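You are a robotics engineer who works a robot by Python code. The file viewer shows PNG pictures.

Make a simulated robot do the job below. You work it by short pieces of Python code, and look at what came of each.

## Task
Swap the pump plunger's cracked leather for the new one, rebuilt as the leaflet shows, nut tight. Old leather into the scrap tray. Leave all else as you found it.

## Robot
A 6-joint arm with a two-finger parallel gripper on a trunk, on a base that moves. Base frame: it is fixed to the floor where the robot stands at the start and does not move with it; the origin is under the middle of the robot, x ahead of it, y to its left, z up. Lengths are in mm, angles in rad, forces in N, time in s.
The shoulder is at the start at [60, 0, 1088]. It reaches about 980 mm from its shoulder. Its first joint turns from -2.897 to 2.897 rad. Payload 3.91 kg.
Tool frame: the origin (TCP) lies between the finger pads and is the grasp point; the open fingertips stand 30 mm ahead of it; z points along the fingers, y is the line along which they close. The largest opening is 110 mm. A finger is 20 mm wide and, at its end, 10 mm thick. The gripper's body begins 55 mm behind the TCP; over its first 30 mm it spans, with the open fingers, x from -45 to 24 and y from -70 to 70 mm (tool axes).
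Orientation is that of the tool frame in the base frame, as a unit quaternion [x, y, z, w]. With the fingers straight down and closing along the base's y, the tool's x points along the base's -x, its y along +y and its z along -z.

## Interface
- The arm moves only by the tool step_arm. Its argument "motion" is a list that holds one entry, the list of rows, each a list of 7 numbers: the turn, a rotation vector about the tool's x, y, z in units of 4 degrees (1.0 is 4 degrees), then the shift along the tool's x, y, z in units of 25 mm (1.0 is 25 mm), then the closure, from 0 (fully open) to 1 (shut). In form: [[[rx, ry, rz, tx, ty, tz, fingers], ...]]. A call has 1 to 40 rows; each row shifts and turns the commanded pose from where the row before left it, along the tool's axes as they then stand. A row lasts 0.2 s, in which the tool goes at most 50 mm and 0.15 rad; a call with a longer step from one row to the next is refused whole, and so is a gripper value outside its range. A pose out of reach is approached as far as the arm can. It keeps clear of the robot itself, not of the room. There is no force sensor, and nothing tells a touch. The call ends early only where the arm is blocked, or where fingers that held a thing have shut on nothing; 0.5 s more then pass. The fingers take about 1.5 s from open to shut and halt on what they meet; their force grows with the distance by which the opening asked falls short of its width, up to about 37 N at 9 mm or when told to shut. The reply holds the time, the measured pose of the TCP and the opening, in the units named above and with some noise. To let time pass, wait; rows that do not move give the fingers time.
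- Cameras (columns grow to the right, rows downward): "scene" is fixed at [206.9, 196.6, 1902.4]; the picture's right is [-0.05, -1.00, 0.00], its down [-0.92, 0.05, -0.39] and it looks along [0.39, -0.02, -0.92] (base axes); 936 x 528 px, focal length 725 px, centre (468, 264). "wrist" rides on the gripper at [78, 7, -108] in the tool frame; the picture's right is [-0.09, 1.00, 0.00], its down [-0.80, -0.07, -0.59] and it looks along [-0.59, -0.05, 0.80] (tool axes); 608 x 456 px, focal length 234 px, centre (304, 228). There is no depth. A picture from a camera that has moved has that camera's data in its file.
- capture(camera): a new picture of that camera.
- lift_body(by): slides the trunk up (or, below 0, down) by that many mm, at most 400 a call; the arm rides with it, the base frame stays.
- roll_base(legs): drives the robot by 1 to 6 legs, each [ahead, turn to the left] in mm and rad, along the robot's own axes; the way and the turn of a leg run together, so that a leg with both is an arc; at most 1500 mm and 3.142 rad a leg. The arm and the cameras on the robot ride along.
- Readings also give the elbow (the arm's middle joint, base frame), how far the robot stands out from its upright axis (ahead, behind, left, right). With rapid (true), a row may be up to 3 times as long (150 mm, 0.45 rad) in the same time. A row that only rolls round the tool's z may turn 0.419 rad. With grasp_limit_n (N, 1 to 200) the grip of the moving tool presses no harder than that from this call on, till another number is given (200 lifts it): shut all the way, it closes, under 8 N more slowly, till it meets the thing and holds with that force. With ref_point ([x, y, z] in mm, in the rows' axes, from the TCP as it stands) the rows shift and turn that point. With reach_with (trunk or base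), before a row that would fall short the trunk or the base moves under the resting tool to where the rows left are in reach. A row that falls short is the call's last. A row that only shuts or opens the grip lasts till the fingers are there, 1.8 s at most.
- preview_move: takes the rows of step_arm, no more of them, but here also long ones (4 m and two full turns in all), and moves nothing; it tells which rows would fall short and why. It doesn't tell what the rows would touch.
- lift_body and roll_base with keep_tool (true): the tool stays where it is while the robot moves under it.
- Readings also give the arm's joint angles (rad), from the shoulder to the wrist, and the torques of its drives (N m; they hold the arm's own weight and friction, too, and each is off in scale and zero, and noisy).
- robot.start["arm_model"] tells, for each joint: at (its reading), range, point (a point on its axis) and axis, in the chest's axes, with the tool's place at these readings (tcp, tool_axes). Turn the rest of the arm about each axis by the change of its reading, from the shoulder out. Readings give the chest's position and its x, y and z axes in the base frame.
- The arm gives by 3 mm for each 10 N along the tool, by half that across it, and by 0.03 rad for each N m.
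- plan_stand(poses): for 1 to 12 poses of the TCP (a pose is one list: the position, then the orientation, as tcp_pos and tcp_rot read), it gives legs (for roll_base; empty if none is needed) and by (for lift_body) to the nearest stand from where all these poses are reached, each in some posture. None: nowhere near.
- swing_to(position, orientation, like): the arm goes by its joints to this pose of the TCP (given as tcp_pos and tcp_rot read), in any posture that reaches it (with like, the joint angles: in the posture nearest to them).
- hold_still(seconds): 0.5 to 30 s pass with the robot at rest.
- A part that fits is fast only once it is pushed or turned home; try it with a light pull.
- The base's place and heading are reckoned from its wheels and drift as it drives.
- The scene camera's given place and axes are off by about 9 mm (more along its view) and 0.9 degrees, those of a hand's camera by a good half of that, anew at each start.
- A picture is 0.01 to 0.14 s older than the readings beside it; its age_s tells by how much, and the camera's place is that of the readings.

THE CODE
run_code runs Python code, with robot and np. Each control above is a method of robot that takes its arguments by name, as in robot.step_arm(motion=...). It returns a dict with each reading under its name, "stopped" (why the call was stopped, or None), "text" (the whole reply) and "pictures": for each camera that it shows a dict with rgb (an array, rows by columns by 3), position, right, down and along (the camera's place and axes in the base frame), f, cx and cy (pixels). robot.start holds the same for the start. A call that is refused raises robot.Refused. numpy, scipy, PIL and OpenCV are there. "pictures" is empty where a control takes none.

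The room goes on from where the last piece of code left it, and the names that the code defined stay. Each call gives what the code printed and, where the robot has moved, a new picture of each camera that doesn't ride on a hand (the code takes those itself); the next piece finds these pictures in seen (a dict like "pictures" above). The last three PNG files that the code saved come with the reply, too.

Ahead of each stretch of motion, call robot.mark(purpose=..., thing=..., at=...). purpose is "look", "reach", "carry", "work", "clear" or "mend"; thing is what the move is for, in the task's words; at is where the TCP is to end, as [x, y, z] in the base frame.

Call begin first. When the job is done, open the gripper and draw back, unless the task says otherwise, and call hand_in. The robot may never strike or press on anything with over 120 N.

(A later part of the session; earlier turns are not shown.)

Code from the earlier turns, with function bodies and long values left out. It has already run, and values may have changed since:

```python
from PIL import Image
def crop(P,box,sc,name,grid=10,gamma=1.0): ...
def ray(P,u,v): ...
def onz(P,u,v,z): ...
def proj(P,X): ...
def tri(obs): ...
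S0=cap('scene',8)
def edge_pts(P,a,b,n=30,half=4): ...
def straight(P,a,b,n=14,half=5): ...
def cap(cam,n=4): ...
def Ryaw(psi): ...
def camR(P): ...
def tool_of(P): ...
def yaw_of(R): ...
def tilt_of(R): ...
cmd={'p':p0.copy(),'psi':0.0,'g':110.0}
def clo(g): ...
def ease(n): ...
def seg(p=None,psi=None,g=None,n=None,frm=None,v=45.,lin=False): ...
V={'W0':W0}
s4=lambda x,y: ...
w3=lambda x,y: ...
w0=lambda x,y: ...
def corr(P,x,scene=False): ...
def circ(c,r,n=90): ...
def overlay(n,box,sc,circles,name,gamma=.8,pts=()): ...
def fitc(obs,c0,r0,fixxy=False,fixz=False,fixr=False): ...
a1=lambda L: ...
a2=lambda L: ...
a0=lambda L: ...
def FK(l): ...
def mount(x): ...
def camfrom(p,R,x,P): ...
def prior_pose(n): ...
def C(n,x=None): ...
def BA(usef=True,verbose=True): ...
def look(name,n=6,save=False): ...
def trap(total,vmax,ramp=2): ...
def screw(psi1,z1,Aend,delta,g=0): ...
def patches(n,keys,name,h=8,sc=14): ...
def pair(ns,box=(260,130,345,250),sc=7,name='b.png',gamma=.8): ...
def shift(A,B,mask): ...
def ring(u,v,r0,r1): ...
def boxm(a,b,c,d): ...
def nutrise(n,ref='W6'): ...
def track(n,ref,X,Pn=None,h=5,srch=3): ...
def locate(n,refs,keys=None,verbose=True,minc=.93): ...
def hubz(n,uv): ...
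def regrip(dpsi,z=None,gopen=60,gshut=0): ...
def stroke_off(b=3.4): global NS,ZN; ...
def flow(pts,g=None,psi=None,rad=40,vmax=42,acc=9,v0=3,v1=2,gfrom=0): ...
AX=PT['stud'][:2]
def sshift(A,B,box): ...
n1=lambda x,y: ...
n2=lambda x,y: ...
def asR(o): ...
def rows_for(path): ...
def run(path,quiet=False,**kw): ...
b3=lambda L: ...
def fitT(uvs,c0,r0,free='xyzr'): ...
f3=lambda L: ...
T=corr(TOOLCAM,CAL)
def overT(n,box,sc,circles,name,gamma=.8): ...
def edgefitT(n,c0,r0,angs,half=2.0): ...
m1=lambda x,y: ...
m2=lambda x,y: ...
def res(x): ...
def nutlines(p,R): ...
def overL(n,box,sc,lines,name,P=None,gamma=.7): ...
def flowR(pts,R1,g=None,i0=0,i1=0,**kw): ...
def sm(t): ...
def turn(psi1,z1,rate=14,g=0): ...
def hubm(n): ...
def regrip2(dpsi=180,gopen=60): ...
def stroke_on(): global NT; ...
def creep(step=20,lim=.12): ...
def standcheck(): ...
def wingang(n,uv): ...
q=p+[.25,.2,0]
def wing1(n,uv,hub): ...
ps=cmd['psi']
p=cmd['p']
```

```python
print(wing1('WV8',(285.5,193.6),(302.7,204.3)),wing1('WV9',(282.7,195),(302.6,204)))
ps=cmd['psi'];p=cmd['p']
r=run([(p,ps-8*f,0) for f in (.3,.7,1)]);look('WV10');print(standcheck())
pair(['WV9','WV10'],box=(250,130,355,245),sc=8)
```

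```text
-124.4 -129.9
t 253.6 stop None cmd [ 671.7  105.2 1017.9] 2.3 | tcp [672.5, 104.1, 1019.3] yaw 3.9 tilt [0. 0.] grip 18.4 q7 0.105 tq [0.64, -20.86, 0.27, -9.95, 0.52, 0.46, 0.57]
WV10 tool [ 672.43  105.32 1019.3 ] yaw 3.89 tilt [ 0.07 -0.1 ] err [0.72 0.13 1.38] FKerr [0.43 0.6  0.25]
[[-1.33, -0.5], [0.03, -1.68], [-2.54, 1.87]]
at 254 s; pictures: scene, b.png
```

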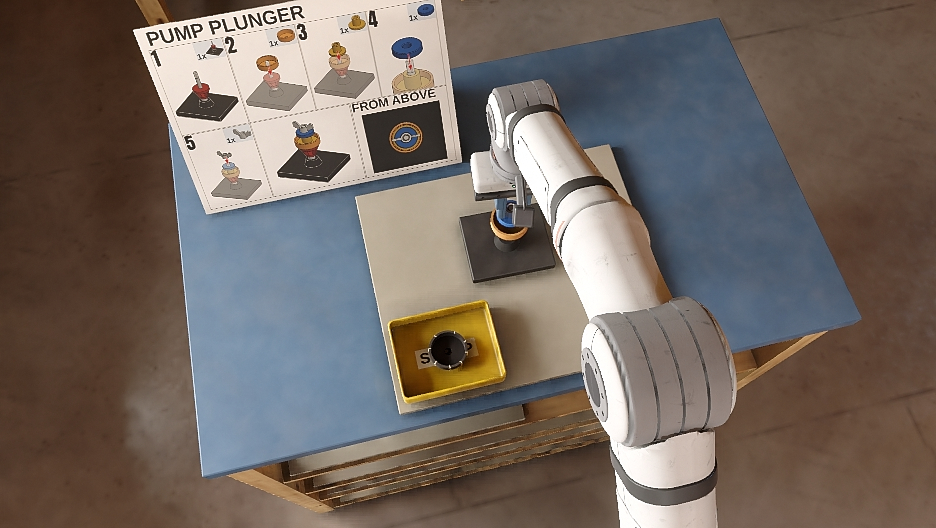

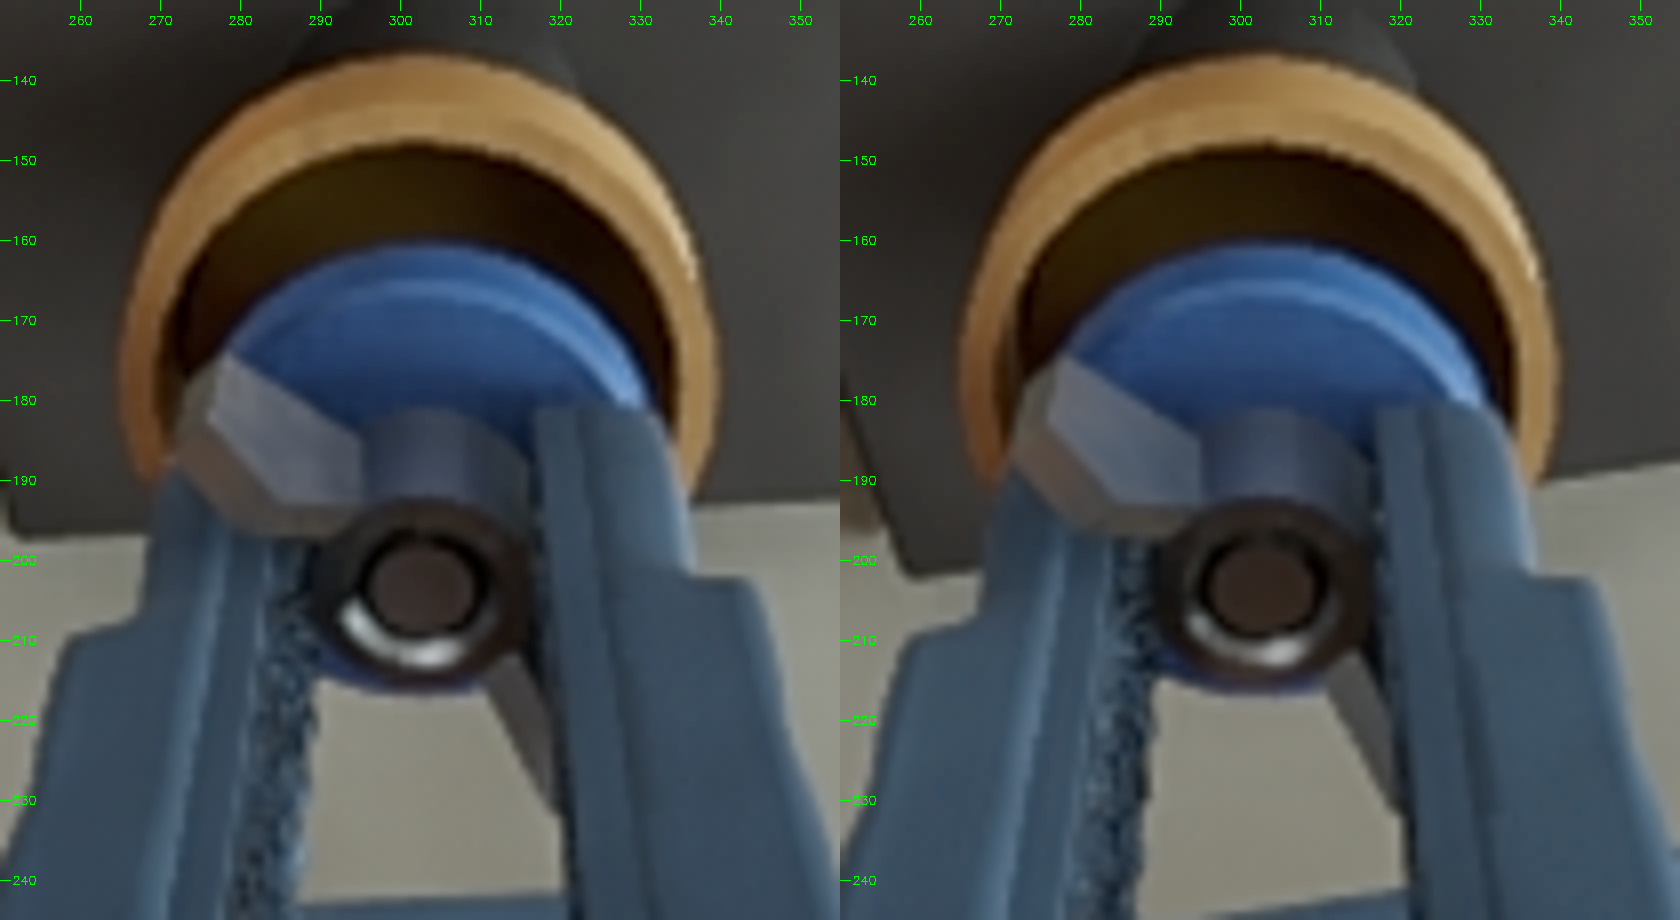

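```python
robot.mark(purpose='clear',thing='wing nut',at=[590,-30,1130])
r=run([(cmd['p'],cmd['psi'],60)])
r=run(flow([[*cmd['p'][:2],1100],[590,-30,1130]],g=110,gfrom=5,rad=[(45,70)],acc=7))
V['S9']=cap('scene',8);look('WZ')
a=crop(S0,(450,180,570,295),7,'a.png',gamma=.7);b=crop(V['S9'],(450,180,570,295),7,'a.png',gamma=.7);Image.fromarray(np.hstack([a,b])).save('a.png')
u,v=proj(C('WZ'),[*AX,955]);u,v=int(u),int(v);crop(V['WZ'],(u-70,max(0,v-55),min(608,u+75),v+55),10,'b.png',gamma=.7);
```

```text
t 254.5 stop None cmd [ 671.7  105.2 1017.9] 2.3 | tcp [672.8, 104.2, 1018.9] yaw 2.5 tilt [ 0.   -0.11] grip 59.7 q7 0.127 tq [-0.17, -21.63, 0.25, -9.77, -0.11, 0.11, -0.06]
t 257.3 stop None cmd [ 590.  -30. 1130.] 2.3 | tcp [589.6, -30.5, 1129.5] yaw 2.5 tilt [0.11 0.  ] grip 109.8 q7 -0.101 tq [-0.59, -15.74, 0.42, -10.55, -0.21, 0.21, -0.05]
WZ tool [ 589.64  -30.48 1129.24] yaw 2.48 tilt [ 0.12 -0.03] err [-0.36 -0.48 -0.76] FKerr [-0.08 -0.32 -0.28]
at 257 s; pictures: scene, a.png, b.png
```

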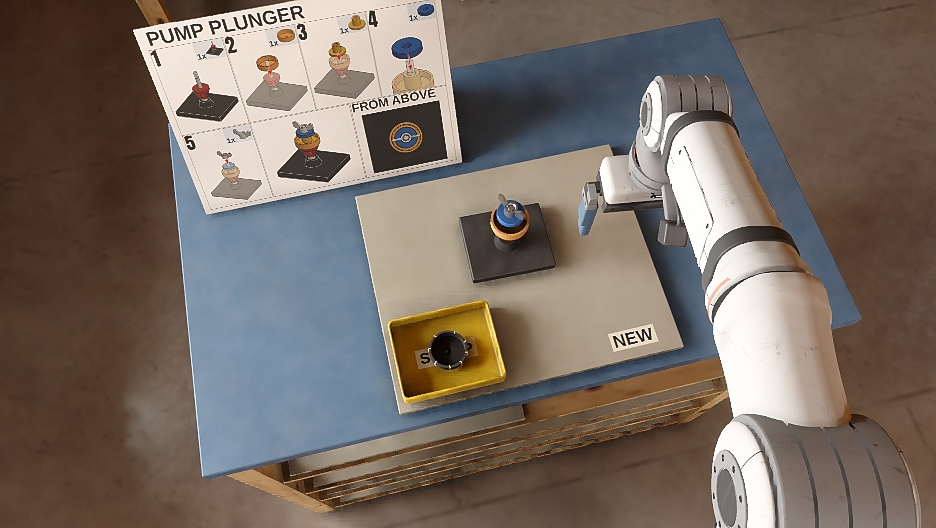

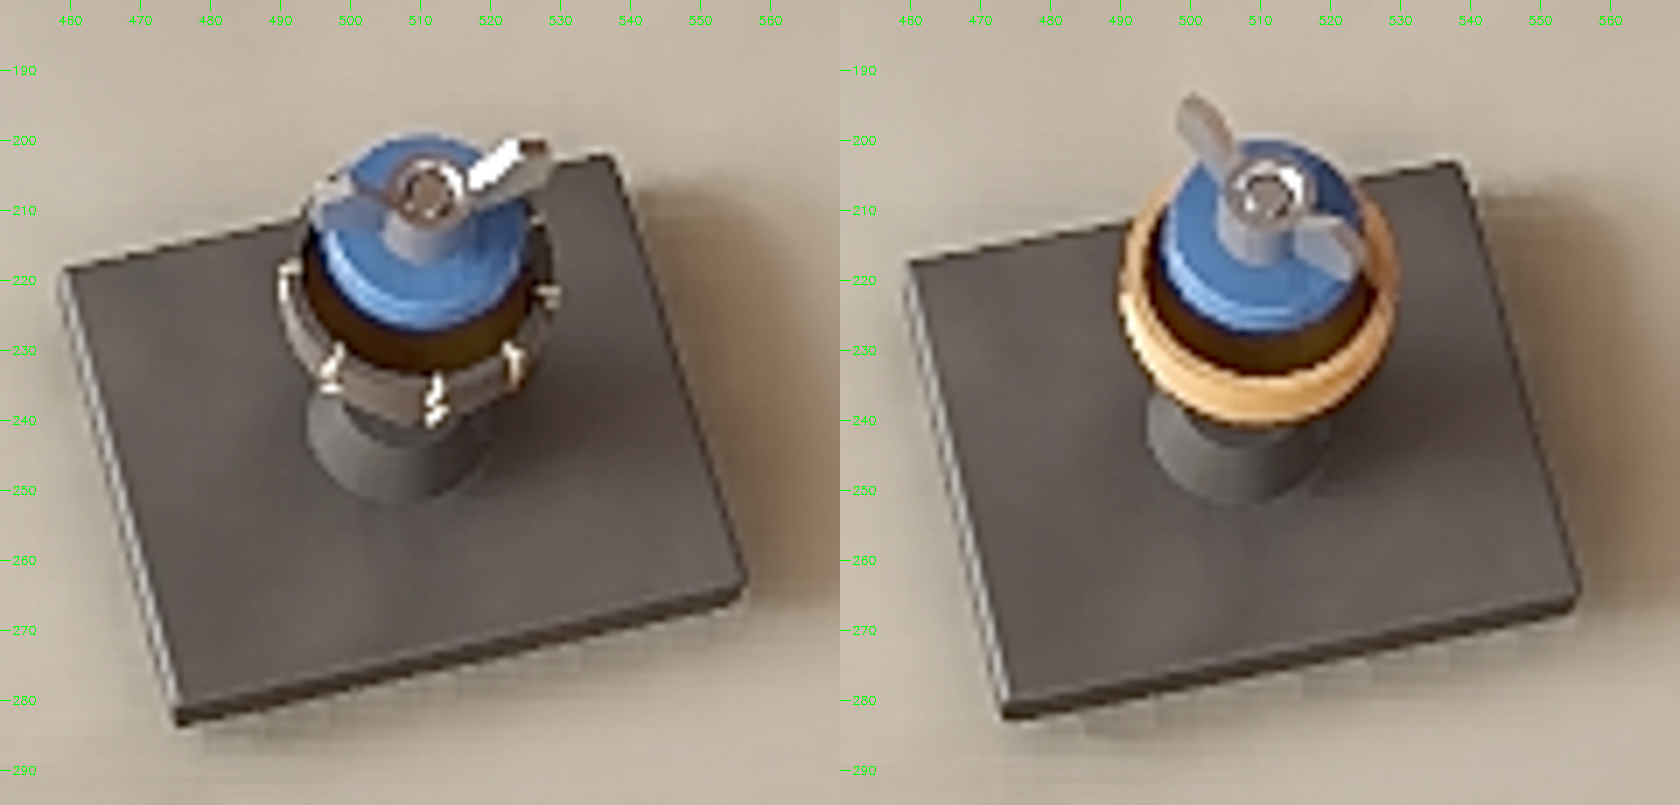

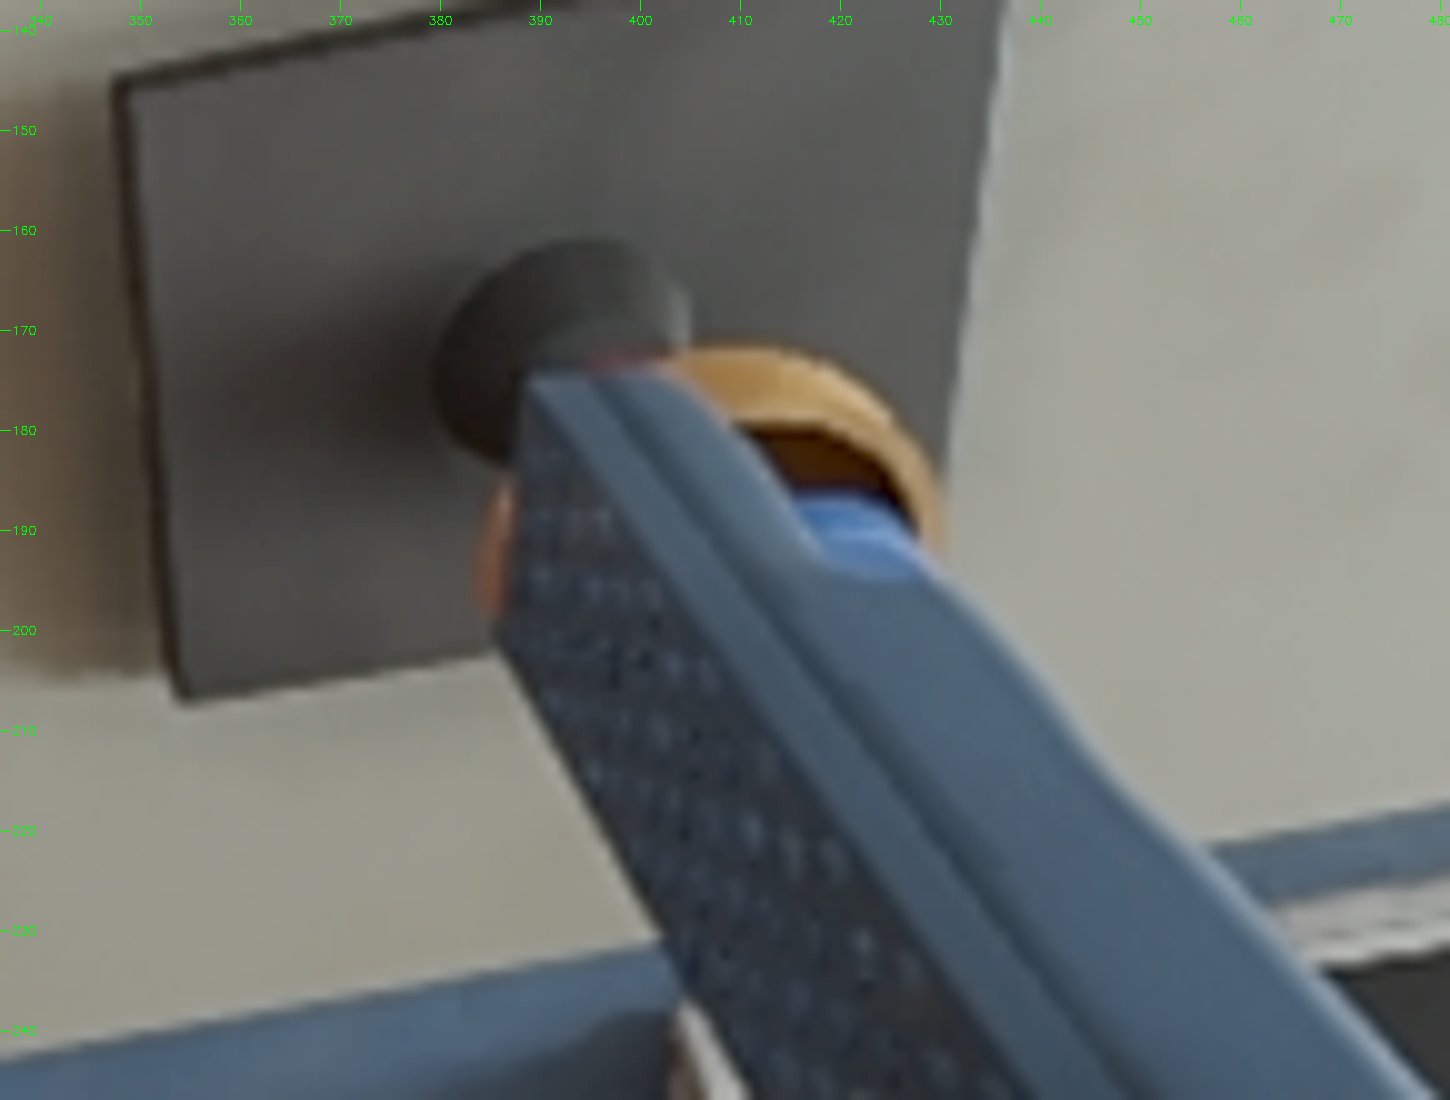

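Request:
hand_in()

```text
Handed in.
```

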